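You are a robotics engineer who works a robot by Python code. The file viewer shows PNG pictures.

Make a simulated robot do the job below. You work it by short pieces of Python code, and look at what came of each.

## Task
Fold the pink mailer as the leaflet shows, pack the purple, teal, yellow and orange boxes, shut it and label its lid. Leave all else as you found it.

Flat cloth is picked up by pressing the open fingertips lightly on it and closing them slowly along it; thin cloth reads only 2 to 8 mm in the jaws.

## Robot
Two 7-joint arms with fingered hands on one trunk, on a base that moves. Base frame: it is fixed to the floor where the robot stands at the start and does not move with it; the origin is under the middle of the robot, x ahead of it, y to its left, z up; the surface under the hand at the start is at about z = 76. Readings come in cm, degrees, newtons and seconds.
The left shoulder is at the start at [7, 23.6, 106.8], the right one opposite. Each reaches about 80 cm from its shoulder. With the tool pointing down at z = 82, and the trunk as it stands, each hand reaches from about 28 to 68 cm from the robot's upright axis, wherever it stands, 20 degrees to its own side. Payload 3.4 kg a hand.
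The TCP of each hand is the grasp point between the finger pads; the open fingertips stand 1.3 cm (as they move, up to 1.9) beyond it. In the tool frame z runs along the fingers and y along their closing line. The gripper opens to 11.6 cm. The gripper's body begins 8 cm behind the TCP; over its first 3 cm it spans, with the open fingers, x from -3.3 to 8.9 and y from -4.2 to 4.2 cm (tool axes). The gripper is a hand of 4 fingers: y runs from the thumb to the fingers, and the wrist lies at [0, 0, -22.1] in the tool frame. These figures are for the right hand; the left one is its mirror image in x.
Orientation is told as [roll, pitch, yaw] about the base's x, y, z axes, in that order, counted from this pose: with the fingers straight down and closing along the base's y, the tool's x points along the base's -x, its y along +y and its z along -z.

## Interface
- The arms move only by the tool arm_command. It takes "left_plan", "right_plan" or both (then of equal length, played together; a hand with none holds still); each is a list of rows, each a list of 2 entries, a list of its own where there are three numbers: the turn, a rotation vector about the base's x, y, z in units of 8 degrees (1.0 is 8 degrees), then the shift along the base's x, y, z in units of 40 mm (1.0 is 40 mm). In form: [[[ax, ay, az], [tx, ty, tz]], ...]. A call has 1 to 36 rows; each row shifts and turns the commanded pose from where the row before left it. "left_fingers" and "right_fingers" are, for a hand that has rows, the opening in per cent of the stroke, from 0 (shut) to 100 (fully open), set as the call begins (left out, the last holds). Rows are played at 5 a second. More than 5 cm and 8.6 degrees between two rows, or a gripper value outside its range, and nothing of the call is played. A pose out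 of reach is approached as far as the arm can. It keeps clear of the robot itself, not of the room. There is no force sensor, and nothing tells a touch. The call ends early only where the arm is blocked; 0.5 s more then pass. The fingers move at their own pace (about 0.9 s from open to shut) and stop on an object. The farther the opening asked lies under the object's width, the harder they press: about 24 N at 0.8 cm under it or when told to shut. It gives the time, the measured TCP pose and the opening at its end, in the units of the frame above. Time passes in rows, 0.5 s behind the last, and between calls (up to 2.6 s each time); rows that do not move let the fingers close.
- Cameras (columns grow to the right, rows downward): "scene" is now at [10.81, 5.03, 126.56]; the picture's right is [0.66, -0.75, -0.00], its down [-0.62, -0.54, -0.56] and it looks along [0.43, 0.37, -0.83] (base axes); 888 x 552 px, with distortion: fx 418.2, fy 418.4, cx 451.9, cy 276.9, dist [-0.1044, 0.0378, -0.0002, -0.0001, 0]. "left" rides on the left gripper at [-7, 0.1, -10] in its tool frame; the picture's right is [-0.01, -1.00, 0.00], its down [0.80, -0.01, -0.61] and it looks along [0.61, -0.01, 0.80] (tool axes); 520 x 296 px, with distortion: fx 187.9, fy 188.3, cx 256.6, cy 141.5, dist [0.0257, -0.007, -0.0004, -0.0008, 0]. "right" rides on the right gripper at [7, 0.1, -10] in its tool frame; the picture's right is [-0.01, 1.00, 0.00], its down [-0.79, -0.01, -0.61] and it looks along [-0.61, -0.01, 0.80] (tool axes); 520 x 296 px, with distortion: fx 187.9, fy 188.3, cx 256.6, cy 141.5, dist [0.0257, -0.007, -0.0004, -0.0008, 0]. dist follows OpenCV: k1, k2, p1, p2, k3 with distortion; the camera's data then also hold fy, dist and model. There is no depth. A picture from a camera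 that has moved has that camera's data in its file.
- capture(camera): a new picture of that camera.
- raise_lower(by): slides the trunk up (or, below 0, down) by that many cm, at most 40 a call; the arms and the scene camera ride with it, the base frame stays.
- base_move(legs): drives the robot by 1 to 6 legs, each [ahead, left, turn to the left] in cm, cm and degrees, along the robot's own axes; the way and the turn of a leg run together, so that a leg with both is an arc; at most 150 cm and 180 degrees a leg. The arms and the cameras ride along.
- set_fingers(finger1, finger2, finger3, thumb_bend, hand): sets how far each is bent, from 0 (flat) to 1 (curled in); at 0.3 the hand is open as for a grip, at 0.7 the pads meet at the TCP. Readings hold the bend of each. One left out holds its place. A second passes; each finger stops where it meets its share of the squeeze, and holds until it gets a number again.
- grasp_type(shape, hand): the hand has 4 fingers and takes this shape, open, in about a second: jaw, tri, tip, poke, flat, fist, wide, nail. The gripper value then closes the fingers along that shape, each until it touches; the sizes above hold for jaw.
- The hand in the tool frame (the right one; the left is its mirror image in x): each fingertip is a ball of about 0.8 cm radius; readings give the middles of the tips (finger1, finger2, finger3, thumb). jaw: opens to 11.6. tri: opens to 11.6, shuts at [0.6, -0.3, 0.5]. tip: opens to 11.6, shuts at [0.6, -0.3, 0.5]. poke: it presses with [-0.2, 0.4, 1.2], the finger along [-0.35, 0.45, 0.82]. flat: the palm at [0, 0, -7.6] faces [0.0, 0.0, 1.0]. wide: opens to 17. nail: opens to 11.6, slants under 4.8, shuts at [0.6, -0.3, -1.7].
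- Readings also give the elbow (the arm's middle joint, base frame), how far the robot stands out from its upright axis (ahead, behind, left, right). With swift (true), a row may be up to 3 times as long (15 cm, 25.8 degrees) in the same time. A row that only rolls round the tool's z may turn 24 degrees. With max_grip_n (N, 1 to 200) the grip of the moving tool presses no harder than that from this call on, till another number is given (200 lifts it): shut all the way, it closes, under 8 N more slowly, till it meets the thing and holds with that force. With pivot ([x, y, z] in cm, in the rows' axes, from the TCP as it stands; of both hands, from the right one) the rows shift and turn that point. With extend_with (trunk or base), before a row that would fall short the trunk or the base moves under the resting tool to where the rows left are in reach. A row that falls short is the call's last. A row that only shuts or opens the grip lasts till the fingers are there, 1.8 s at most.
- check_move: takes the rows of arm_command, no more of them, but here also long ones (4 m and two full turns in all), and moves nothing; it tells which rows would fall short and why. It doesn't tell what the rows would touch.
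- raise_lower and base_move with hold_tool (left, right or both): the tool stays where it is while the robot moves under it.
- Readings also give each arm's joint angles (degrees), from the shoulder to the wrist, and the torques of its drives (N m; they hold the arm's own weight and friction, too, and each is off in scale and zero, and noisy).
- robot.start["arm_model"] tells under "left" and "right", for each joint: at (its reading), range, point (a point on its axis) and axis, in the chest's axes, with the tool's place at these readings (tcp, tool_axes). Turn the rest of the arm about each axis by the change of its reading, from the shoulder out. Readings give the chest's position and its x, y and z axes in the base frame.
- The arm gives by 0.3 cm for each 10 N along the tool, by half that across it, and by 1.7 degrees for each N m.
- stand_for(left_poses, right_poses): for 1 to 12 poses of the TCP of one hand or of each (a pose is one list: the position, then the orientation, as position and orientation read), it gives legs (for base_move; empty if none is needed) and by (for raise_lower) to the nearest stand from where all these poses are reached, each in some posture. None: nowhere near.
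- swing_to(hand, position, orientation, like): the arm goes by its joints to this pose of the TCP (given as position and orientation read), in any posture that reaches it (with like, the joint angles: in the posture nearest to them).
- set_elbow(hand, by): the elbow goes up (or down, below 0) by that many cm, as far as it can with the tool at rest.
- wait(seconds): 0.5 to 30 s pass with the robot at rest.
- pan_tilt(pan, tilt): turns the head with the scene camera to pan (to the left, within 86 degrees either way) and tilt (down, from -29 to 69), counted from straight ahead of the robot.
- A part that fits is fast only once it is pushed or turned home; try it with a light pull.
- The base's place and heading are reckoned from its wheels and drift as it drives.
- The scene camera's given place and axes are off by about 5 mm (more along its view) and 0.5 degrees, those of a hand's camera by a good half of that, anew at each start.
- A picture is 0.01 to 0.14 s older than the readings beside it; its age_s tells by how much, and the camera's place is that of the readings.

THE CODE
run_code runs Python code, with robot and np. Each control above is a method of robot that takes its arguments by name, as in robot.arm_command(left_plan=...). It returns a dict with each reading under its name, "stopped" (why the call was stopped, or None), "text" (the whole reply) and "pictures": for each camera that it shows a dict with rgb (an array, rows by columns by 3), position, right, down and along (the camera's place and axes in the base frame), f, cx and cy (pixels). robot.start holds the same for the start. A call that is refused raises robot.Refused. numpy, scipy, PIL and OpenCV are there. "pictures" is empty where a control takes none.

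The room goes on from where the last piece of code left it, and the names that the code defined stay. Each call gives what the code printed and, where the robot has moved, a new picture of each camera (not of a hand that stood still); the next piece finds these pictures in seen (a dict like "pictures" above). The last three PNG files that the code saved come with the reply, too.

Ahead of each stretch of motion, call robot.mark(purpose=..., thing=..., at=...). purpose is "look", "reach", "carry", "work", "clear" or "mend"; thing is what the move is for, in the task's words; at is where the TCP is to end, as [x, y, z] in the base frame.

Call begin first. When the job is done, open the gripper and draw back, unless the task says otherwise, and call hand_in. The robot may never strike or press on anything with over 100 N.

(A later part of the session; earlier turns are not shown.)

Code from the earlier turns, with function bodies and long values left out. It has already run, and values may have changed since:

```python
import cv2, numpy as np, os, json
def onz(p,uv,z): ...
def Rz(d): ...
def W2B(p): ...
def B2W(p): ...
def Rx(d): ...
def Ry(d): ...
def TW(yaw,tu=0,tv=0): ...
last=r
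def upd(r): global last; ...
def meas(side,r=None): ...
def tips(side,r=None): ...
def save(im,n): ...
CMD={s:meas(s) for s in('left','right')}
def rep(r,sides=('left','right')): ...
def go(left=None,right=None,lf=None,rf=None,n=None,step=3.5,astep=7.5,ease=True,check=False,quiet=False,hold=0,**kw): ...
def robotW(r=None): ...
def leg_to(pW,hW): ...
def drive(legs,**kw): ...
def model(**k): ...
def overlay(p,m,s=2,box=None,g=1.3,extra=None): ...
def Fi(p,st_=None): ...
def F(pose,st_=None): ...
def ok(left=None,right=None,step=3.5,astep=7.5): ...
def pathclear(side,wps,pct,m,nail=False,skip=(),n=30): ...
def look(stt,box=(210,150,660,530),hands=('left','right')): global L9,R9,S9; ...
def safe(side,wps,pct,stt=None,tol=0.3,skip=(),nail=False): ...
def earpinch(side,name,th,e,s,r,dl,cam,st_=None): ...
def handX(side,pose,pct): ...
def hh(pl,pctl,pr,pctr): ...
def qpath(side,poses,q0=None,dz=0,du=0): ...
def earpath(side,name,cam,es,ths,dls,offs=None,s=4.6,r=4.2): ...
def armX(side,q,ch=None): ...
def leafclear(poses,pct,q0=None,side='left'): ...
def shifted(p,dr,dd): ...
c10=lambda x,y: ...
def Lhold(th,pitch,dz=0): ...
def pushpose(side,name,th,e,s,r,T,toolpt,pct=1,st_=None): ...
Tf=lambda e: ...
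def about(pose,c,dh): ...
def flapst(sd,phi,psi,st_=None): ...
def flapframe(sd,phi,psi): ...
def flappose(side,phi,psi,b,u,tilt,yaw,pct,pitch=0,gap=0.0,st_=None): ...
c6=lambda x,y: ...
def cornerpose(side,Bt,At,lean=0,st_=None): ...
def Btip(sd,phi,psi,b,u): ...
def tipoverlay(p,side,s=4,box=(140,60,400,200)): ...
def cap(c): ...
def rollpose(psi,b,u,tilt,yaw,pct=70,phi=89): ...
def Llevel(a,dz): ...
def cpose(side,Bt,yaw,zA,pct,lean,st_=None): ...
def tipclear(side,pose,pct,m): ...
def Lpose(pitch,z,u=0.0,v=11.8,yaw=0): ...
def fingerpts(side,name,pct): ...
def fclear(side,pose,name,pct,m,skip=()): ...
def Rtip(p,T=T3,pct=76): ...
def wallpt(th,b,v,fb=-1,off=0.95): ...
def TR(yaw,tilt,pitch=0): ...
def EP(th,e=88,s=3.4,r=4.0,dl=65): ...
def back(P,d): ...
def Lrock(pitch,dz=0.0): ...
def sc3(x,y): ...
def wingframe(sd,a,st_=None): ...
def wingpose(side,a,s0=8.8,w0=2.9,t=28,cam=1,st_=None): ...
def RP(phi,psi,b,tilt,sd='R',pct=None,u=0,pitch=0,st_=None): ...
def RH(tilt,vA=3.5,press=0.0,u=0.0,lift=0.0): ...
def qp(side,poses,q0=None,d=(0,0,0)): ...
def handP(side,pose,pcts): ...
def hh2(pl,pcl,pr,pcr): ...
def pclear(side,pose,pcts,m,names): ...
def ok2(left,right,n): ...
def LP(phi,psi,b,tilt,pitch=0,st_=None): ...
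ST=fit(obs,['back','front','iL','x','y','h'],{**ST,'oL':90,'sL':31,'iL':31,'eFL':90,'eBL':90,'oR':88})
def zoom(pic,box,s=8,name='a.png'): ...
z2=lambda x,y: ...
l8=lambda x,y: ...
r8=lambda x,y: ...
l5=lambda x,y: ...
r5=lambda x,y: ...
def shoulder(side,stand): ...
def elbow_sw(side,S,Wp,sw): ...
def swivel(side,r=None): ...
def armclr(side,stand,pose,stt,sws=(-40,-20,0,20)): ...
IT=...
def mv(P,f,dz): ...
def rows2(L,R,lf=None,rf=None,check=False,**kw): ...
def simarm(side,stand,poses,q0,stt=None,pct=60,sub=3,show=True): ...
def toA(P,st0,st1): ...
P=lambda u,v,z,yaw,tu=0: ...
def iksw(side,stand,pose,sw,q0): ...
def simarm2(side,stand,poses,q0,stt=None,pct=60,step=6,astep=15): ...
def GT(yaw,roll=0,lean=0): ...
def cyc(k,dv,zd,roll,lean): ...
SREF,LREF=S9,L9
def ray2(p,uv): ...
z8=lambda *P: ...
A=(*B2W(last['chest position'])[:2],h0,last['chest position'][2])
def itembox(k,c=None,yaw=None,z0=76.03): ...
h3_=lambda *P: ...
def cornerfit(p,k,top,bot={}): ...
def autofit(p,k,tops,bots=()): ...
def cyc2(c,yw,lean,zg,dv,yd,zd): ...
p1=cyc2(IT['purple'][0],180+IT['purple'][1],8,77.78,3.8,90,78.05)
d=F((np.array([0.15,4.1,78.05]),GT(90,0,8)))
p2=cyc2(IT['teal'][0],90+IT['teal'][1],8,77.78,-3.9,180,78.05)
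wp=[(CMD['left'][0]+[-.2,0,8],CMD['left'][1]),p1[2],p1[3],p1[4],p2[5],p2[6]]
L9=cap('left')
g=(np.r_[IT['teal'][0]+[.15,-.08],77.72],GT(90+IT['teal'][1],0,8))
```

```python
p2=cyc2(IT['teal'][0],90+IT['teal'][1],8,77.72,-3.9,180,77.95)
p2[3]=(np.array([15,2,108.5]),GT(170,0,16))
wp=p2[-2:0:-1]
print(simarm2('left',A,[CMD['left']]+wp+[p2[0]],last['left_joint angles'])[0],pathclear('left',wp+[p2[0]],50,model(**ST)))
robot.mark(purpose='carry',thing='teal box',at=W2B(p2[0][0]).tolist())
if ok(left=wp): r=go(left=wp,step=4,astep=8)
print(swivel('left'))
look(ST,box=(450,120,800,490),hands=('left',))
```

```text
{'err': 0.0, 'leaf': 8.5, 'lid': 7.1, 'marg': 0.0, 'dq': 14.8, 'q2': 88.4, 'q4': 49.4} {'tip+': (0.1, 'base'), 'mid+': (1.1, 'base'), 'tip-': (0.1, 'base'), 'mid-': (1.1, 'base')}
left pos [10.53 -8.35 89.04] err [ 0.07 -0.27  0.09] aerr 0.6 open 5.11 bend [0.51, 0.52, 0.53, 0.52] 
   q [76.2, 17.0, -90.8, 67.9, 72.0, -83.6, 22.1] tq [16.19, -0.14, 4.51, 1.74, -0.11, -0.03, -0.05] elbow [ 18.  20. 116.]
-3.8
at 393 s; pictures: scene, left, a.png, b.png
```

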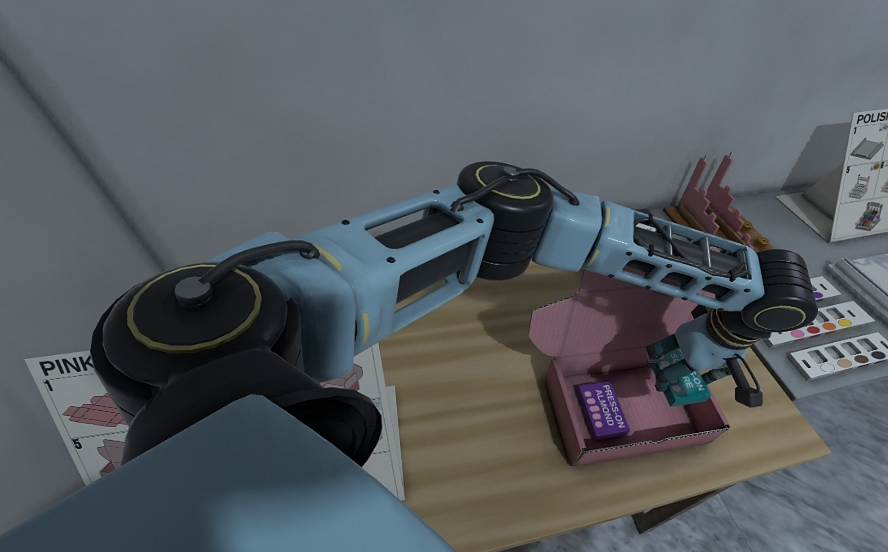

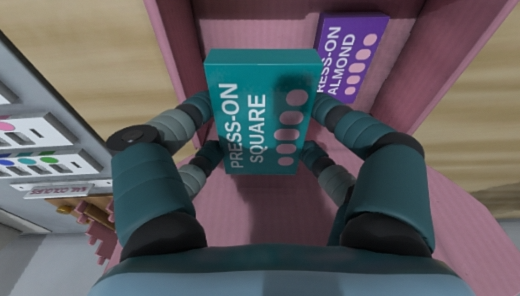

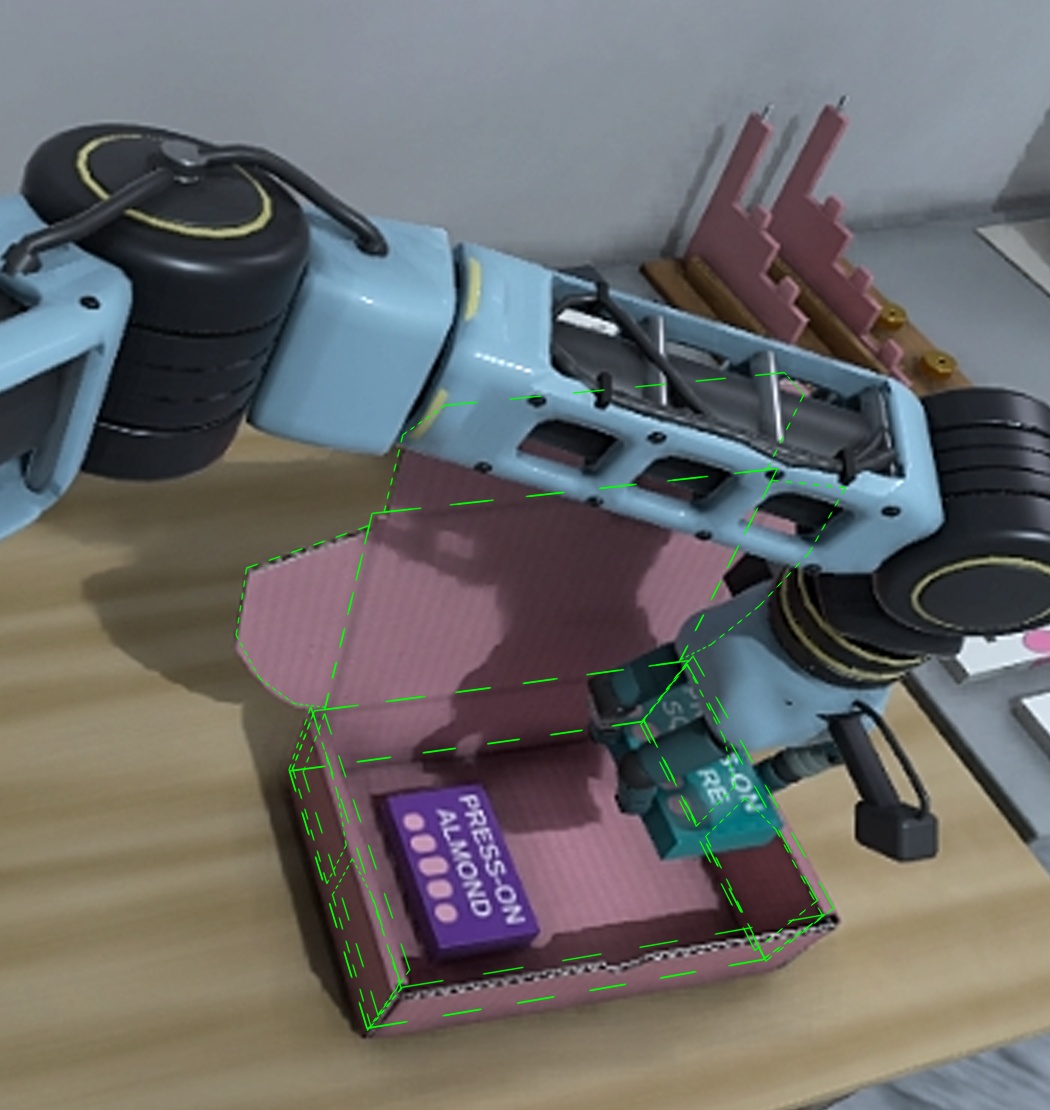

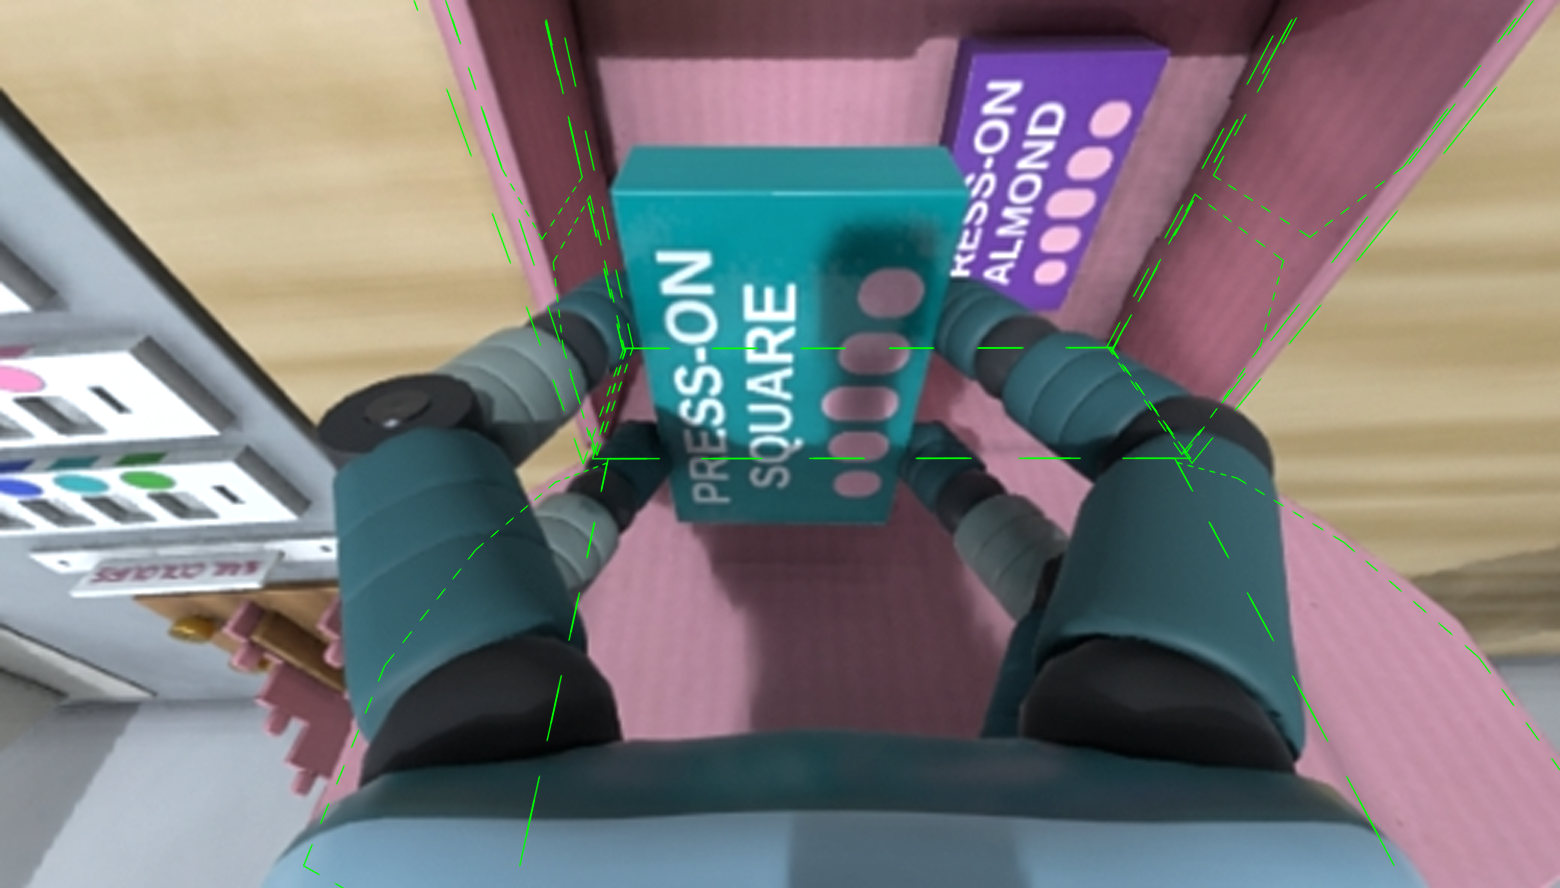

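```python
print([Fi(B2W(onz(L9,p,78.13))).round(1) for p in h3_((968,52),(1168,50),(1058,308))],[Fi(B2W(onz(L9,p,76.27))).round(1) for p in h3_((590,50),(1240,60))])
d=F((np.array([0.2,-3.45,77.92]),GT(180,0,8)))
if ok(left=[d]):
    r=go(left=[(d[0]+[0,0,7],d[1]),d],step=3);print(Fi(tips('left')).round(2))
    robot.mark(purpose='clear',thing='teal box',at=W2B(d[0]+[0,0,11]).tolist())
    r=go(left=[],n=2,lf=55);print(Fi(tips('left')).round(2))
```

```text
[array([-4.6,  1.2, 78.1]), array([-4.6,  7.1, 78.1]), array([ 4.2,  7.1, 78.1])] [array([ -4.2, -10.4,  76.3]), array([-3.9, 10.6, 76.3])]
left pos [11.38 -7.81 78.18] err [ 0.19 -0.16  0.26] aerr 0.4 open 5.11 bend [0.51, 0.52, 0.53, 0.52] 
   q [65.3, 11.1, -92.9, 52.7, 66.6, -71.7, 16.9] tq [14.9, -0.76, 3.36, 2.07, -0.04, 0.07, -0.04] elbow [ 15.  20. 112.]
[[-1.4  -7.11 77.47]
 [ 2.3  -7.13 78.02]
 [ 2.4  -0.33 77.92]
 [-1.38 -0.47 77.57]]
left pos [11.26 -7.8  77.93] err [ 0.06 -0.15  0.01] aerr 0.4 open 6.39 bend [0.48, 0.47, 0.48, 0.48] 
   q [65.3, 11.1, -92.9, 52.7, 66.6, -71.6, 16.9] tq [16.3, -0.74, 3.63, 1.51, -0.06, -0.1, -0.1] elbow [ 15.  20. 111.]
[[-1.49 -7.62 77.21]
 [ 2.19 -7.68 77.8 ]
 [ 2.28  0.46 77.74]
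 [-1.43  0.42 77.21]]
at 396 s; pictures: scene, left
```

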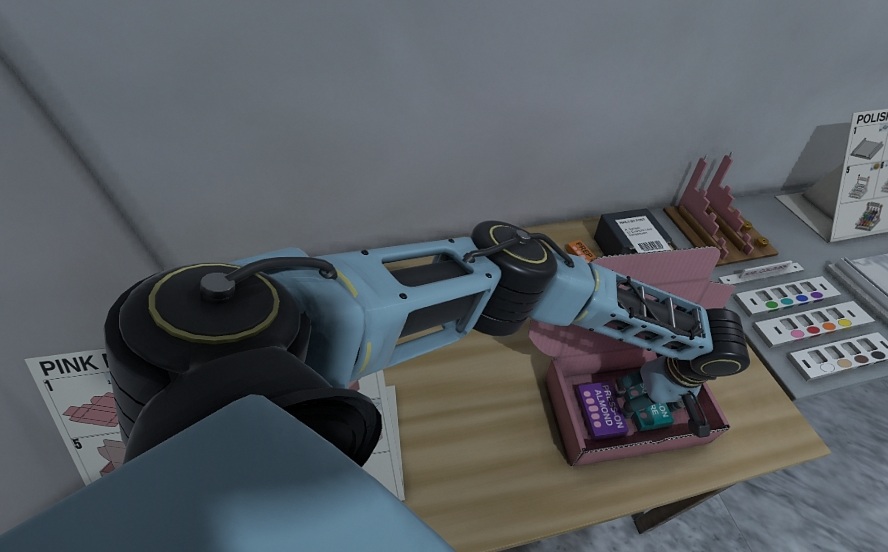

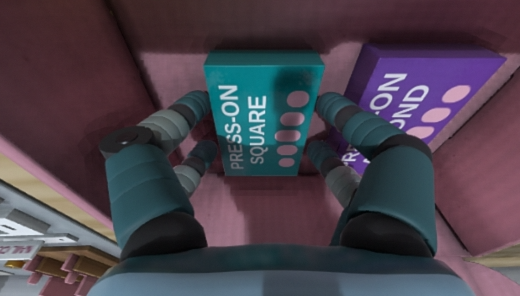

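```python
IT['yellow']=(np.array([46.0,55.0]),-3.8,4.35,6.8,1.6)
autofit(LREF,'yellow',[np.array(p)/2 for p in((283,142),(303,139),(291,188))],[])
IT['yellow']=(np.array([46.0,55.0]),-3.8,4.35,6.8,1.6)
out_=[(CMD['left'][0]+[-.2,0,8],CMD['left'][1]),(np.array([10.5,-2,100.]),GT(178,0,12)),(np.array([15,3,107.5]),GT(185,12,12)),(np.array([30,8,108.]),GT(215,12,8))]
for nm,mid in(('high',[(np.array([43,50,95.]),GT(262,0,5))]),('low',[(np.array([44,24,95.]),GT(240,5,5)),(np.array([48,42,86.]),GT(258,0,5))]),('lower',[(np.array([42,18,92.]),GT(240,5,5)),(np.array([49,36,84.]),GT(258,0,5))])):
    g=(np.r_[IT['yellow'][0],77.62],GT(266.2,0,5));g2=(g[0]+[0,-1,6.5],g[1])
    seq=[CMD['left']]+out_+mid+[g2,g]
    r_,qs=simarm2('left',A,seq,last['left_joint angles']);print(nm,r_,qs[-1].round())
    r_,qs=simarm2('left',A,seq[:0:-1]+[F((np.array([0,4,79.7]),GT(180,0,5)))],qs[-1]);print('  back',r_,qs[-1].round())
```

```text
yellow [44.9  54.5  10.11] 3.5
high {'err': 0.0, 'leaf': 10.1, 'lid': 6.7, 'marg': 3.5, 'dq': 21.5, 'q2': 124.8, 'q4': 51.5} [  93.  104. -143.   68.  107.  -46.   19.]
  back {'err': 0.0, 'leaf': 7.0, 'lid': 4.8, 'marg': 3.5, 'dq': 20.6, 'q2': 124.5, 'q4': 67.8} [ 67.  30. -97.  82.  67. -72.  28.]
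low {'err': 0.0, 'leaf': 10.1, 'lid': 6.7, 'marg': 14.8, 'dq': 15.2, 'q2': 109.4, 'q4': 51.5} [  65.   99. -127.   68.  121.  -39.   15.]
  back {'err': 0.0, 'leaf': 6.5, 'lid': 4.8, 'marg': 15.4, 'dq': 15.5, 'q2': 108.6, 'q4': 67.8} [ 65.  30. -95.  82.  66. -73.  27.]
lower {'err': 0.0, 'leaf': 10.1, 'lid': 6.7, 'marg': 14.7, 'dq': 14.2, 'q2': 108.3, 'q4': 51.5} [  57.   98. -120.   68.  124.  -38.   14.]
  back {'err': 0.0, 'leaf': 6.4, 'lid': 4.8, 'marg': 15.3, 'dq': 14.0, 'q2': 108.1, 'q4': 67.8} [ 65.  30. -94.  82.  66. -73.  27.]
at 396 s; pictures: none, as the robot has not moved
```

```python
midY=[(np.array([43,22,94.]),GT(240,5,5)),(np.array([47.5,40,85.5]),GT(258,0,5))]
wp=out_+midY+[g2]
print(pathclear('left',wp,55,model(**ST)))
robot.mark(purpose='reach',thing='yellow box',at=W2B(g[0]).tolist())
if ok(left=wp): r=go(left=wp,step=4,astep=8)
print(swivel('left'))
L9=cap('left');save(overlay(L9,itembox('yellow'),3),'a.png')
```

```text
{}
left pos [46.04 54.12 83.98] err [ 0.04  0.12 -0.14] aerr 0.7 open 6.39 bend [0.48, 0.48, 0.48, 0.48] 
   q [63.9, 110.0, -111.3, 78.6, 107.2, -50.0, 22.1] tq [0.18, 6.03, 3.71, -1.92, -0.06, -0.14, -0.05] elbow [ 23.  59. 126.]
42.6
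at 403 s; pictures: scene, left, a.png
```

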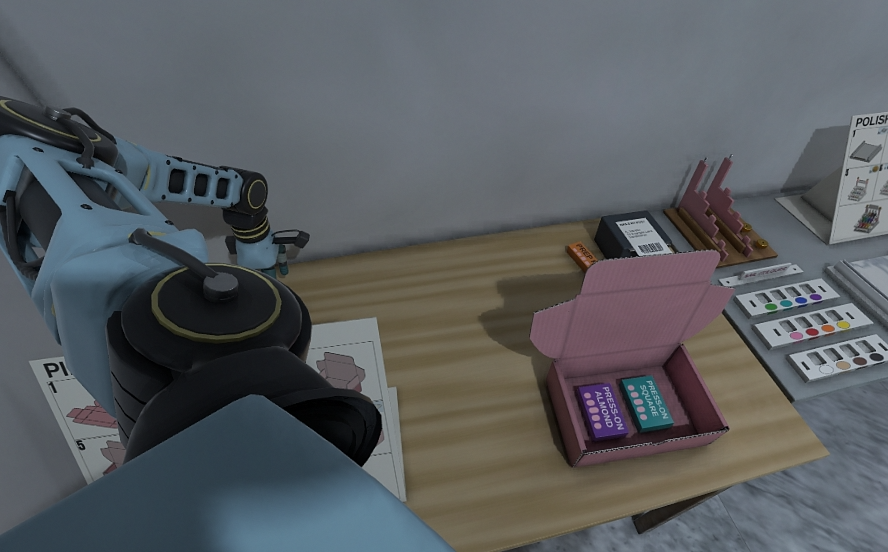

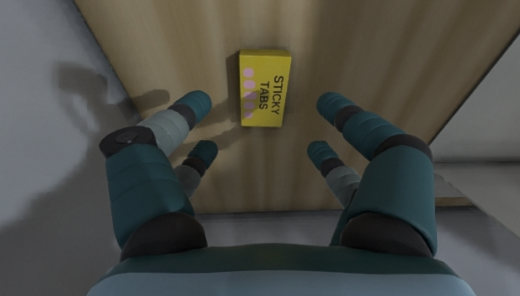

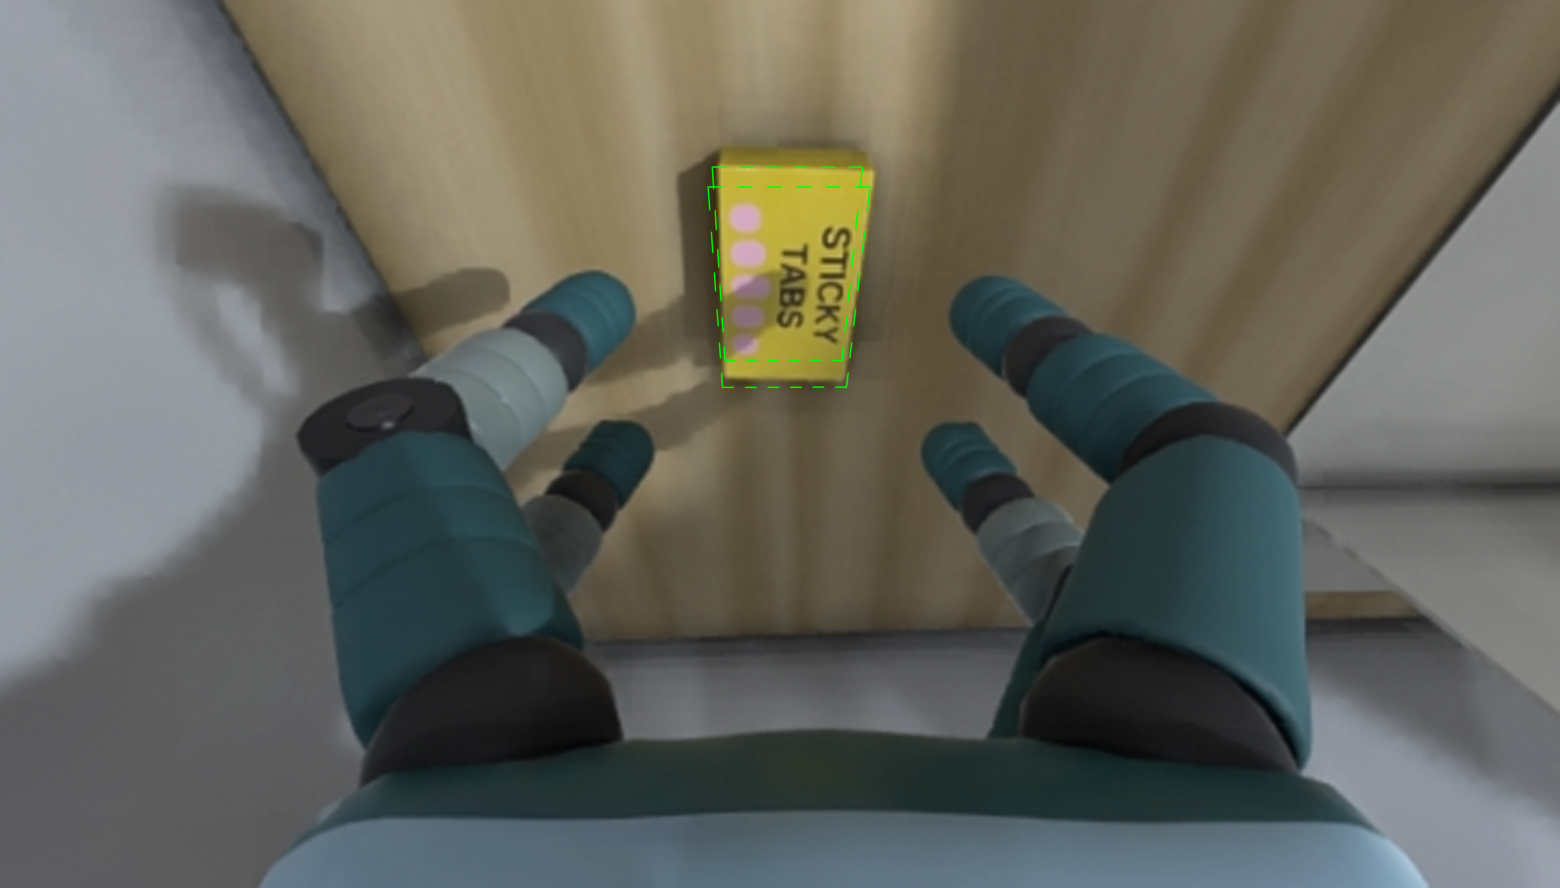

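```python
autofit(L9,'yellow',h3_((717,167),(874,171),(845,379),(725,377)),h3_((722,149),(866,153)))
g=(np.r_[IT['yellow'][0],77.66],GT(270+IT['yellow'][1],0,5))
if ok(left=[g]):
    r=go(left=[(g[0]+[0,0,3],g[1]),g],step=2.5);print(tips('left').round(2))
    r=go(left=[],n=3,lf=0,max_grip_n=10);print(tips('left').round(2))
```

```text
yellow [45.86 54.59 -5.21] 1.5
left pos [45.95 54.72 77.87] err [0.09 0.12 0.21] aerr 0.6 open 6.39 bend [0.48, 0.48, 0.48, 0.48] 
   q [65.3, 99.2, -126.1, 68.9, 120.5, -39.5, 14.3] tq [0.97, 5.02, 2.39, -2.44, -0.1, 0.0, -0.02] elbow [ 26.  56. 123.]
[[49.8  52.57 77.22]
 [50.19 56.25 77.61]
 [42.09 57.06 77.6 ]
 [41.79 53.34 77.27]]
left pos [45.93 54.71 77.86] err [0.06 0.12 0.2 ] aerr 0.6 open 3.69 bend [0.57, 0.57, 0.58, 0.57] 
   q [65.2, 99.2, -126.0, 69.0, 120.3, -39.4, 14.4] tq [1.56, 5.27, 2.57, -2.53, -0.04, -0.04, -0.06] elbow [ 26.  56. 123.]
[[48.46 52.61 77.23]
 [48.78 56.34 77.59]
 [43.56 56.83 77.55]
 [43.34 53.1  77.37]]
at 406 s; pictures: scene, left
```

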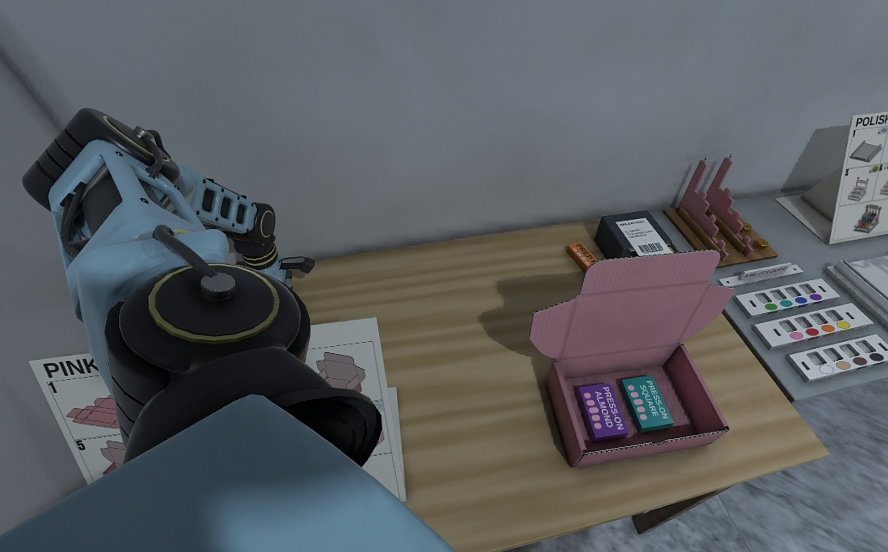

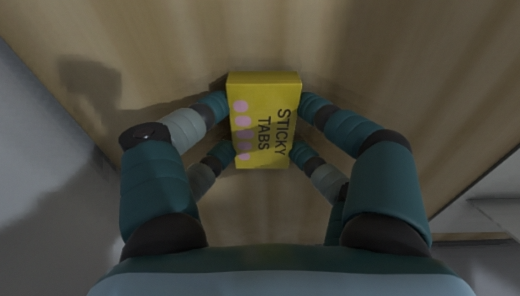

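```python
d=F((np.array([0,4.1,79.85]),GT(180,0,5)))
wp=[(g[0]+[0,-1,5],g[1])]+midY[::-1]+[(np.array([30,8,108.5]),GT(215,12,8)),(np.array([15,3,108.]),GT(185,12,12)),(np.array([10.8,0.5,99.]),GT(176,0,10)),(d[0]+[-.3,0,8],d[1])]
print(simarm2('left',A,[CMD['left']]+wp+[d],last['left_joint angles'])[0],pathclear('left',wp+[d],40,model(**ST)))
robot.mark(purpose='carry',thing='yellow box',at=W2B(d[0]).tolist())
if ok(left=wp+[d]):
    r=go(left=wp,step=4,astep=8)
    if not r['stopped'] and 3.3<r['left_opening']<4.1:
        r=go(left=[d],step=2.5)
print(swivel('left'))
look(ST,box=(450,120,800,490),hands=('left',))
```

```text
{'err': 0.0, 'leaf': 6.9, 'lid': 4.8, 'marg': 16.0, 'dq': 14.3, 'q2': 107.5, 'q4': 68.9} {'mid-': (1.3, 'iL')}
left pos [11.55 -0.18 88.02] err [ 0.19 -0.07  0.17] aerr 0.2 open 3.69 bend [0.57, 0.57, 0.58, 0.57] 
   q [71.0, 34.3, -89.2, 92.2, 69.5, -83.2, 29.1] tq [14.0, 0.64, 4.89, 2.31, -0.07, -0.02, -0.11] elbow [ 24.  26. 116.]
left pos [11.74 -0.23 80.06] err [ 0.08 -0.11  0.21] aerr 0.2 open 3.7 bend [0.57, 0.57, 0.58, 0.57] 
   q [65.4, 30.3, -93.8, 82.9, 65.6, -74.1, 27.3] tq [12.44, 0.59, 3.94, 2.33, 0.01, 0.05, -0.02] elbow [ 22.  26. 113.]
-3.4
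at 414 s; pictures: scene, left, a.png, b.png
```

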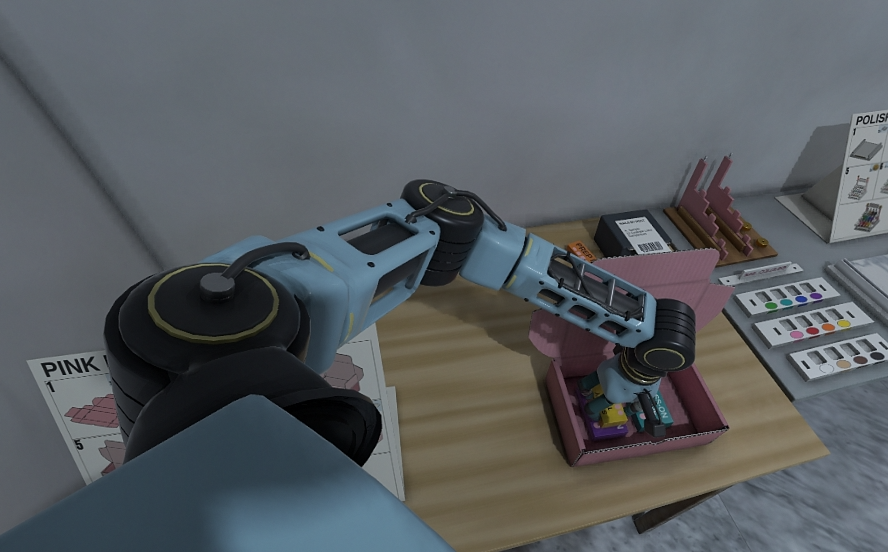

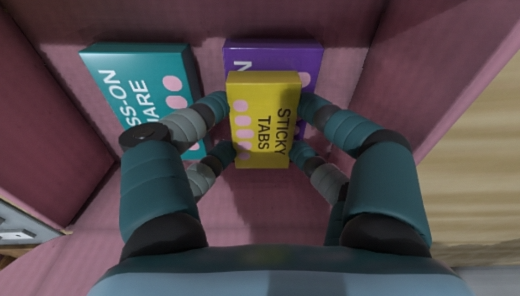

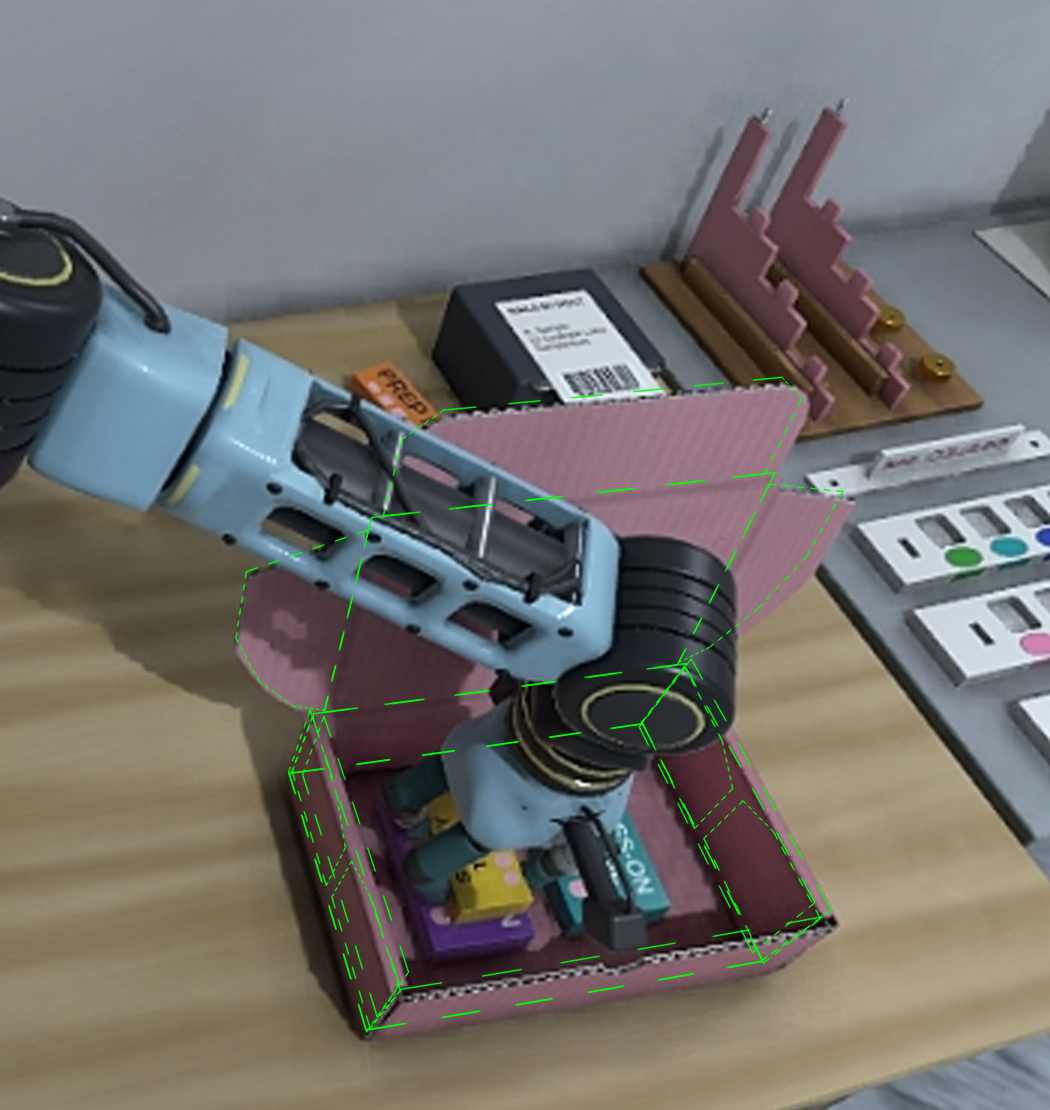

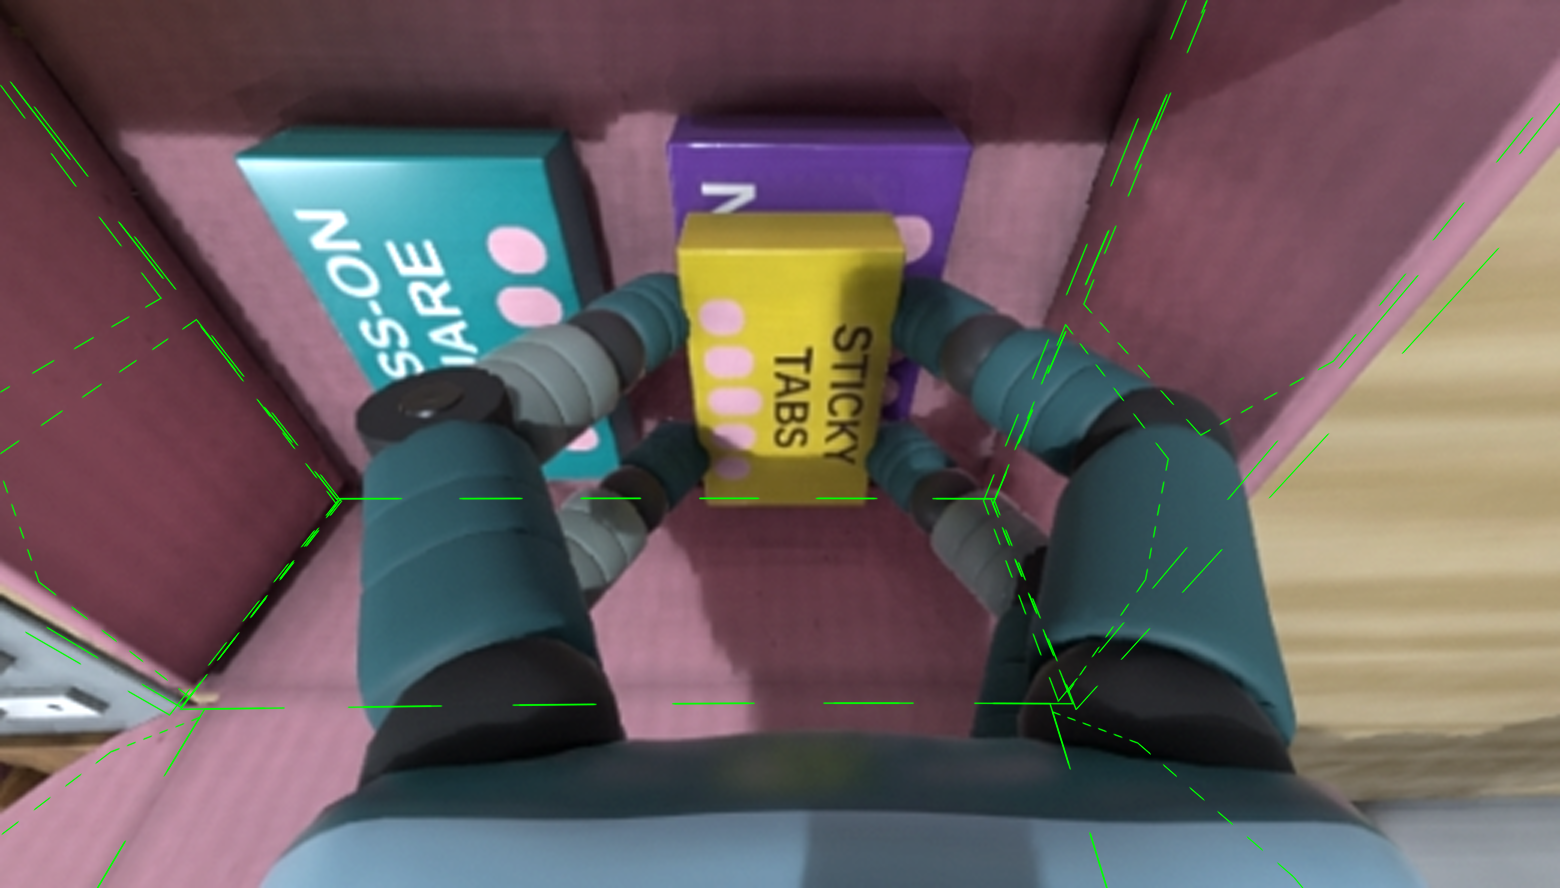

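```python
robot.mark(purpose='clear',thing='yellow box',at=W2B(CMD['left'][0]+[0,0,10]).tolist())
r=go(left=[],n=2,lf=44)
ST.update(x=11.1,y=-4.0)
def GR(yaw,roll=0,lean=0):
    "right hand, fingers lean toward yaw, camera on the near side; roll>0: wrist to the left"
    return Rz(yaw)@Rx(-roll)@Ry(-lean)@TW(0)
print(GR(0,10,0)[:,2],GR(0,0,10)[:,2])
co=np.r_[IT['orange'][0],0]+Rz(11.4)@[0,2.3,0]
gO=(co+[0,0,77.85],GR(11.4,3,8));dO=F((np.array([0,-3.6,79.9]),GR(0,3,8)))
for B1 in((-23.5,-4,28,123),(-23.5,-5,18,118),(-22.5,-3,10,114)):
    seq=[(np.array([33,-26,101.]),GR(11,0,12)),(gO[0]+[-1,0,9],gO[1]),gO,(gO[0]+[-1,0,10],gO[1]),(np.array([35,-24,91.]),GR(5,0,8)),(np.array([22,-31,92.]),GR(0,0,8)),(np.array([10,-22,90.]),GR(-5,0,8)),(dO[0]+[-.5,0,8],dO[1]),dO]
    q=iksw('right',B1,seq[0],-15,last['right_joint angles']);print(B1);simarm('right',B1,seq,q,pct=40)
```

```text
left pos [11.56 -0.3  80.12] err [-0.09 -0.19  0.27] aerr 0.2 open 5.15 bend [0.52, 0.52, 0.53, 0.52] 
   q [65.3, 30.3, -93.8, 82.8, 65.5, -74.0, 27.3] tq [14.85, -0.27, 4.59, 1.92, -0.02, -0.1, -0.1] elbow [ 22.  26. 113.]
[ 0.   -0.17 -0.98] [ 0.17  0.   -0.98]
(-23.5, -4, 28, 123)
[ 33. -26. 101.] q [ 149.  106. -142.  117.   74.  -92.  -57.] err 0.0 d 35 sw -15 leaf 55.2 lid 18.5 hand 10.7
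[45. -9. 87.] q [  96.   41. -131.   66.  103.  -54.  -52.] err 0.0 d 51 sw 34 leaf 41.8 lid 11.9 hand 14.6
[46. -9. 78.] q [  79.   32. -127.   45.  109.  -48.  -61.] err 0.0 d 56 sw 37 leaf 42.1 lid 6.1 hand 15.9
[45. -9. 88.] q [  98.   42. -131.   67.  103.  -55.  -51.] err 0.0 d 51 sw 33 leaf 42.0 lid 12.4 hand 14.5
[ 35. -24.  91.] q [ 117.   85. -136.  105.   81.  -65.  -45.] err 0.0 d 40 sw 13 leaf 53.6 lid 12.4 hand 7.5
[ 22. -31.  92.] q [ 109.  124. -122.  133.   66.  -80.  -48.] err 0.0 d 28 sw -5 leaf 58.4 lid 13.9 hand 4.0
[ 10. -22.  90.] q [  96.  106. -129.  144.   62.  -74.  -14.] err 4.7 d 23 sw 5 leaf 50.1 lid 6.4 hand 5.6
[10. -8. 88.] q [  84.   56. -118.  142.   56.  -80.   34.] err 0.0 d 25 sw 4 leaf 35.5 lid 8.4 hand 5.2
[11. -8. 80.] q [  75.   50. -123.  130.   46.  -72.   36.] err 0.0 d 30 sw 6 leaf 34.7 lid 4.6 hand 2.4
(-23.5, -5, 18, 118)
[ 33. -26. 101.] q [ 58.  73. -45. 108.  78. -96. -54.] err 0.0 d 38 sw -15 leaf 55.2 lid 18.5 hand 10.7
[45. -9. 87.] q [ 68.  24. -62.  51.  57. -85. -62.] err 0.0 d 55 sw -25 leaf 41.8 lid 5.1 hand 14.6
[46. -9. 78.] q [ 66.  12. -64.  24.  56. -70. -72.] err 0.0 d 58 sw -26 leaf 42.1 lid -0.0 hand 15.9
[45. -9. 88.] q [ 69.  25. -62.  52.  57. -87. -61.] err 0.0 d 54 sw -25 leaf 42.0 lid 5.5 hand 14.5
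[ 35. -24.  91.] q [ 53.  65. -54.  99.  70. -89. -49.] err 0.0 d 42 sw -13 leaf 53.6 lid 12.4 hand 7.5
[ 22. -31.  92.] q [ 47. 101. -59. 131.  82. -72. -38.] err 0.0 d 29 sw 11 leaf 58.9 lid 13.9 hand 4.0
[ 10. -22.  90.] q [ 15.  78. -30. 144.  71. -93.  -8.] err 3.7 d 23 sw -9 leaf 49.3 lid 7.2 hand 5.6
[10. -8. 88.] q [  38.   39.  -61.  136.   48. -115.   11.] err 0.0 d 27 sw -36 leaf 35.5 lid 8.2 hand 5.2
[11. -8. 80.] q [  32.   41.  -69.  128.   37. -102.    7.] err 0.0 d 31 sw -34 leaf 34.7 lid 7.3 hand 2.4
(-22.5, -3, 10, 114)
[ 33. -26. 101.] q [ 80.  63. -62. 101.  82. -99. -56.] err 0.0 d 41 sw -15 leaf 55.2 lid 18.5 hand 10.7
[45. -9. 87.] q [ 79.  15. -75.  43.  67. -84. -65.] err 0.0 d 56 sw -16 leaf 41.8 lid 4.1 hand 14.6
[46. -9. 78.] q [ 74.  -1. -75.  12.  67. -70. -78.] err 0.2 d 58 sw -16 leaf 42.1 lid -2.3 hand 15.9
[45. -9. 88.] q [ 79.  15. -75.  44.  68. -85. -65.] err 0.0 d 56 sw -16 leaf 42.0 lid 4.5 hand 14.5
[ 35. -24.  91.] q [ 72.  57. -69.  94.  76. -91. -51.] err 0.0 d 44 sw -11 leaf 53.6 lid 12.4 hand 7.5
[ 22. -31.  92.] q [ 68.  89. -68. 127.  84. -85. -42.] err 0.0 d 31 sw -1 leaf 58.9 lid 13.9 hand 4.0
[ 10. -22.  90.] q [ 45.  75. -50. 144.  79. -98. -10.] err 3.0 d 23 sw -10 leaf 49.9 lid 8.4 hand 5.6
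[10. -8. 88.] q [  53.   35.  -68.  136.   60. -115.   13.] err 0.0 d 27 sw -29 leaf 35.5 lid 7.9 hand 5.2
[11. -8. 80.] q [  47.   38.  -77.  130.   47. -104.    8.] err 0.0 d 30 sw -28 leaf 34.7 lid 7.3 hand 2.4
at 415 s; pictures: scene, left
```

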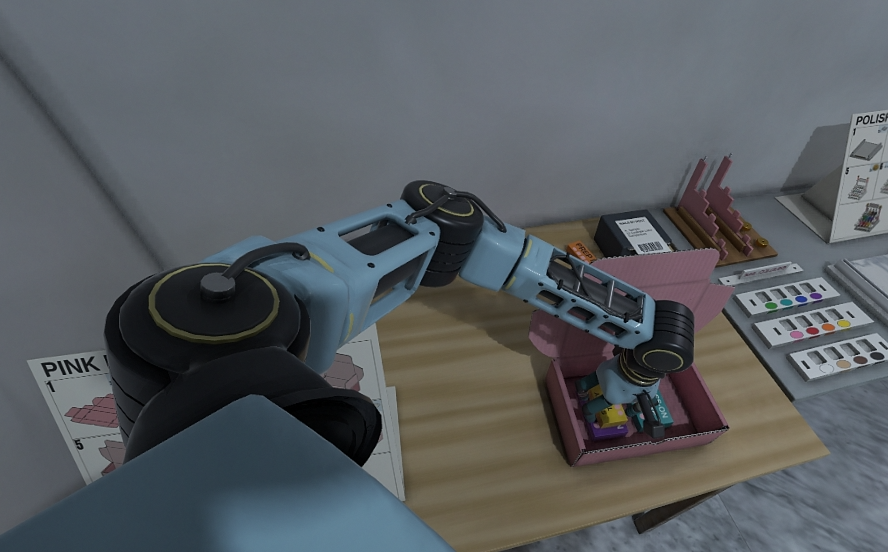

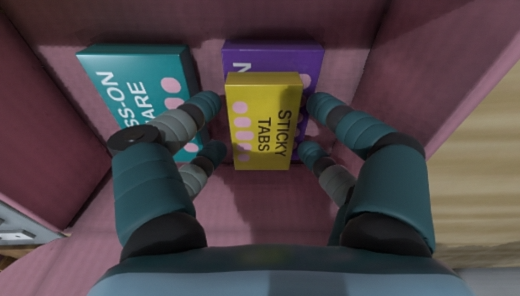

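```python
gO=(co+[0,0,77.9],GT(191.4,3,8));dO=F((np.array([0,-3.6,79.9]),GT(180,3,8)))
for A2 in((-24.3,1,-45,123.1),(-23.8,4,-52,123.1)):
    tr=(np.array([42,-6,100.]),GT(191,5,10));trA=toA(tr,A2,A);print(A2,trA[0])
    s1=[CMD['left'],(CMD['left'][0]+[-.2,0,7],CMD['left'][1]),(np.array([10.8,1,99.]),GT(176,0,10)),(np.array([15,4,107.5]),GT(176,10,14)),(np.array([29,8,107.5]),GT(174,8,12)),trA]
    r_,qs=simarm2('left',A,s1,last['left_joint angles']);print(r_,qs[-1].round())
    for nm,mid in(('round',[(np.array([36,-20,92.]),GT(188,5,8)),(np.array([23,-30,92.]),GT(182,8,8)),(np.array([10,-24,91.]),GT(176,8,8))]),('over',[(np.array([32,-10,107.]),GT(188,10,14)),(np.array([17,-11,108.5]),GT(182,10,10)),(np.array([10.5,-9,99.]),GT(176,6,8))])):
        print(nm);simarm('left',A2,[tr,(gO[0]+[-1,0,7],gO[1]),gO,(gO[0]+[-1,0,10],gO[1])]+mid+[(dO[0]+[-.5,0,8],dO[1]),dO],qs[-1],pct=40,sub=4)
```

```text
(-24.3, 1, -45, 123.1) [ 38.14   8.82 100.01]
{'err': 0.0, 'leaf': 6.4, 'lid': 4.6, 'marg': 15.3, 'dq': 11.0, 'q2': 70.9, 'q4': 82.6} [ 81.  70. -82.  91.  78. -83. -12.]
round
[ 42.  -6. 100.] q [ 81.  70. -82.  91.  78. -83. -12.] err 0.0 d 44 sw -2 leaf 16.5 lid 15.4 hand 11.2
[45. -9. 85.] q [ 69.  51. -87.  64.  77. -67. -18.] err 0.0 d 52 sw 4 leaf 18.2 lid 7.4 hand 14.6
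[46. -9. 78.] q [ 62.  41. -87.  45.  79. -58. -26.] err 0.0 d 55 sw 6 leaf 19.8 lid 3.3 hand 15.9
[45. -9. 88.] q [ 71.  54. -86.  68.  77. -70. -17.] err 0.0 d 51 sw 3 leaf 18.2 lid 8.9 hand 14.5
[ 36. -20.  92.] q [ 76.  45. -86.  79.  74. -77.  -2.] err 0.0 d 48 sw -2 leaf 21.9 lid 8.9 hand 7.5
[ 23. -30.  92.] q [ 76.  29. -87.  84.  69. -79.  14.] err 0.0 d 47 sw -6 leaf 26.2 lid 6.4 hand 2.6
[ 10. -24.  91.] q [ 72.  34. -91. 113.  61. -83.  33.] err 0.0 d 37 sw -7 leaf 24.4 lid 6.0 hand 5.8
[10. -8. 88.] q [  67.   62. -100.  140.   51.  -81.   34.] err 0.0 d 25 sw -4 leaf 14.4 lid 7.0 hand 5.2
[11. -8. 80.] q [  59.   57. -106.  128.   40.  -72.   34.] err 0.0 d 31 sw -2 leaf 13.4 lid 3.5 hand 2.4
over
[ 42.  -6. 100.] q [ 81.  70. -82.  91.  78. -83. -12.] err 0.0 d 44 sw -2 leaf 16.5 lid 15.4 hand 11.2
[45. -9. 85.] q [ 69.  51. -87.  64.  77. -67. -18.] err 0.0 d 52 sw 4 leaf 18.2 lid 7.4 hand 14.6
[46. -9. 78.] q [ 62.  41. -87.  45.  79. -58. -26.] err 0.0 d 55 sw 6 leaf 19.8 lid 3.3 hand 15.9
[45. -9. 88.] q [ 71.  54. -86.  68.  77. -70. -17.] err 0.0 d 51 sw 3 leaf 18.2 lid 8.9 hand 14.5
[ 32. -10. 107.] q [ 86.  72. -77. 116.  78. -91.   7.] err 0.0 d 36 sw -6 leaf 17.1 lid 17.3 hand 7.8
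[ 17. -11. 108.] q [ 89.  67. -74. 137.  88. -96.  27.] err 0.0 d 27 sw -4 leaf 18.9 lid 18.3 hand 3.2
[10. -9. 99.] q [ 79.  63. -85. 144.  75. -91.  32.] err 0.9 d 23 sw -4 leaf 17.6 lid 12.8 hand 6.8
[10. -8. 88.] q [ 66.  62. -99. 140.  51. -82.  33.] err 0.0 d 25 sw -5 leaf 14.1 lid 6.9 hand 5.2
[11. -8. 80.] q [  58.   57. -104.  128.   40.  -73.   33.] err 0.0 d 31 sw -3 leaf 13.1 lid 3.5 hand 2.4
(-23.8, 4, -52, 123.1) [ 40.04  13.55 100.01]
{'err': 0.0, 'leaf': 6.4, 'lid': 4.6, 'marg': 15.1, 'dq': 11.6, 'q2': 78.1, 'q4': 82.6} [ 81.  78. -82.  96.  79. -83.  -8.]
round
[ 42.  -6. 100.] q [ 81.  78. -82.  96.  79. -83.  -8.] err 0.0 d 43 sw -1 leaf 16.8 lid 16.0 hand 11.2
[45. -9. 85.] q [ 68.  60. -88.  70.  78. -65. -13.] err 0.0 d 51 sw 7 leaf 18.3 lid 8.8 hand 14.6
[46. -9. 78.] q [ 61.  51. -89.  53.  80. -57. -20.] err 0.0 d 54 sw 11 leaf 19.1 lid 5.2 hand 15.9
[45. -9. 88.] q [ 71.  62. -87.  73.  78. -69. -13.] err 0.0 d 50 sw 6 leaf 18.3 lid 10.2 hand 14.5
[ 36. -20.  92.] q [ 76.  52. -86.  82.  74. -77.   2.] err 0.0 d 47 sw -0 leaf 21.9 lid 9.7 hand 7.5
[ 23. -30.  92.] q [ 76.  35. -88.  86.  69. -78.  17.] err 0.0 d 46 sw -4 leaf 26.0 lid 6.6 hand 2.6
[ 10. -24.  91.] q [ 73.  38. -91. 114.  62. -83.  37.] err 0.0 d 36 sw -6 leaf 24.8 lid 6.6 hand 5.8
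[10. -8. 88.] q [  67.   64. -100.  141.   51.  -81.   39.] err 0.0 d 25 sw -3 leaf 16.4 lid 6.4 hand 5.2
[11. -8. 80.] q [  59.   59. -106.  129.   40.  -72.   40.] err 0.0 d 30 sw -1 leaf 15.5 lid 2.3 hand 2.4
over
[ 42.  -6. 100.] q [ 81.  78. -82.  96.  79. -83.  -8.] err 0.0 d 43 sw -1 leaf 16.8 lid 16.0 hand 11.2
[45. -9. 85.] q [ 68.  60. -88.  70.  78. -65. -13.] err 0.0 d 51 sw 7 leaf 18.3 lid 8.8 hand 14.6
[46. -9. 78.] q [ 61.  51. -89.  53.  80. -57. -20.] err 0.0 d 54 sw 11 leaf 19.1 lid 5.2 hand 15.9
[45. -9. 88.] q [ 71.  62. -87.  73.  78. -69. -13.] err 0.0 d 50 sw 6 leaf 18.3 lid 10.2 hand 14.5
[ 32. -10. 107.] q [ 86.  79. -76. 119.  79. -91.  10.] err 0.0 d 34 sw -5 leaf 17.5 lid 17.5 hand 7.8
[ 17. -11. 108.] q [ 89.  72. -73. 139.  88. -97.  31.] err 0.0 d 26 sw -4 leaf 19.6 lid 18.1 hand 3.2
[10. -9. 99.] q [ 78.  65. -84. 144.  76. -92.  37.] err 1.3 d 23 sw -4 leaf 19.2 lid 12.4 hand 6.8
[10. -8. 88.] q [ 65.  65. -98. 141.  51. -82.  38.] err 0.0 d 25 sw -4 leaf 16.0 lid 6.3 hand 5.2
[11. -8. 80.] q [  57.   60. -104.  129.   40.  -73.   39.] err 0.0 d 30 sw -2 leaf 15.0 lid 2.3 hand 2.4
at 415 s; pictures: none, as the robot has not moved
```

```python
A2=(-24.2,2.5,-47,123.1);tr=(np.array([42,-6,99.]),GT(191,5,10));trA=toA(tr,A2,A)
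wp=[(CMD['left'][0]+[-.2,0,7],CMD['left'][1]),(np.array([10.8,1,99.]),GT(176,0,10)),(np.array([15,4,107.5]),GT(176,10,14)),(np.array([29,8,107.5]),GT(174,8,12)),trA]
print(trA[0],pathclear('left',wp,70,model(**ST)))
robot.mark(purpose='reach',thing='orange box',at=W2B(gO[0]).tolist())
if ok(left=wp):
    r=go(left=wp,step=4,astep=8)
    r=drive([leg_to(A2[:2],A2[2])]);print(r['stopped'],robotW(),B2W(r['chest position']))
    r=upd(robot.pan_tilt(pan=32,tilt=52));rep(last)
    CMD['left']=meas('left');CMD['right']=meas('right')
S9=cap('scene');L9=cap('left');save(overlay(L9,itembox('orange'),3),'a.png')
```

```text
[38.56  9.54 99.01] {'tip-': (1.3, 'iL'), 'mid-': (1.3, 'iL')}
left pos [38.55  9.37 99.31] err [-0.   -0.17  0.3 ] aerr 0.5 open 5.15 bend [0.52, 0.52, 0.53, 0.52] 
   q [77.5, 70.7, -78.9, 92.1, 77.1, -83.0, -10.1] tq [12.0, 1.4, 5.22, 1.14, -0.1, -0.02, -0.02] elbow [ 30.  42. 122.]
None (array([-24.45,   1.76]), -47.300000000000004) [-24.19   1.35 123.64]
left pos [41.79 -7.56 99.29] err [-0.11 -0.43  0.28] aerr 0.5 open 5.15 bend [0.52, 0.52, 0.53, 0.52] 
   q [77.5, 70.6, -78.9, 92.0, 77.0, -83.0, -10.0] tq [11.64, 1.55, 5.25, 1.01, -0.08, 0.03, -0.06] elbow [ 24.  21. 122.]
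right pos [-20.61 -52.18  96.87] err [ 0.11 -0.38 -0.1 ] aerr 0.2 open 5.69 bend [0.51, 0.5, 0.5, 0.49] 
   q [57.3, 86.3, -66.9, 126.1, 72.7, -72.3, -37.2] tq [6.4, 3.89, 5.88, 0.62, -0.08, 0.15, -0.04] elbow [-54. -41. 122.]
at 424 s; pictures: scene, right, left, a.png
```

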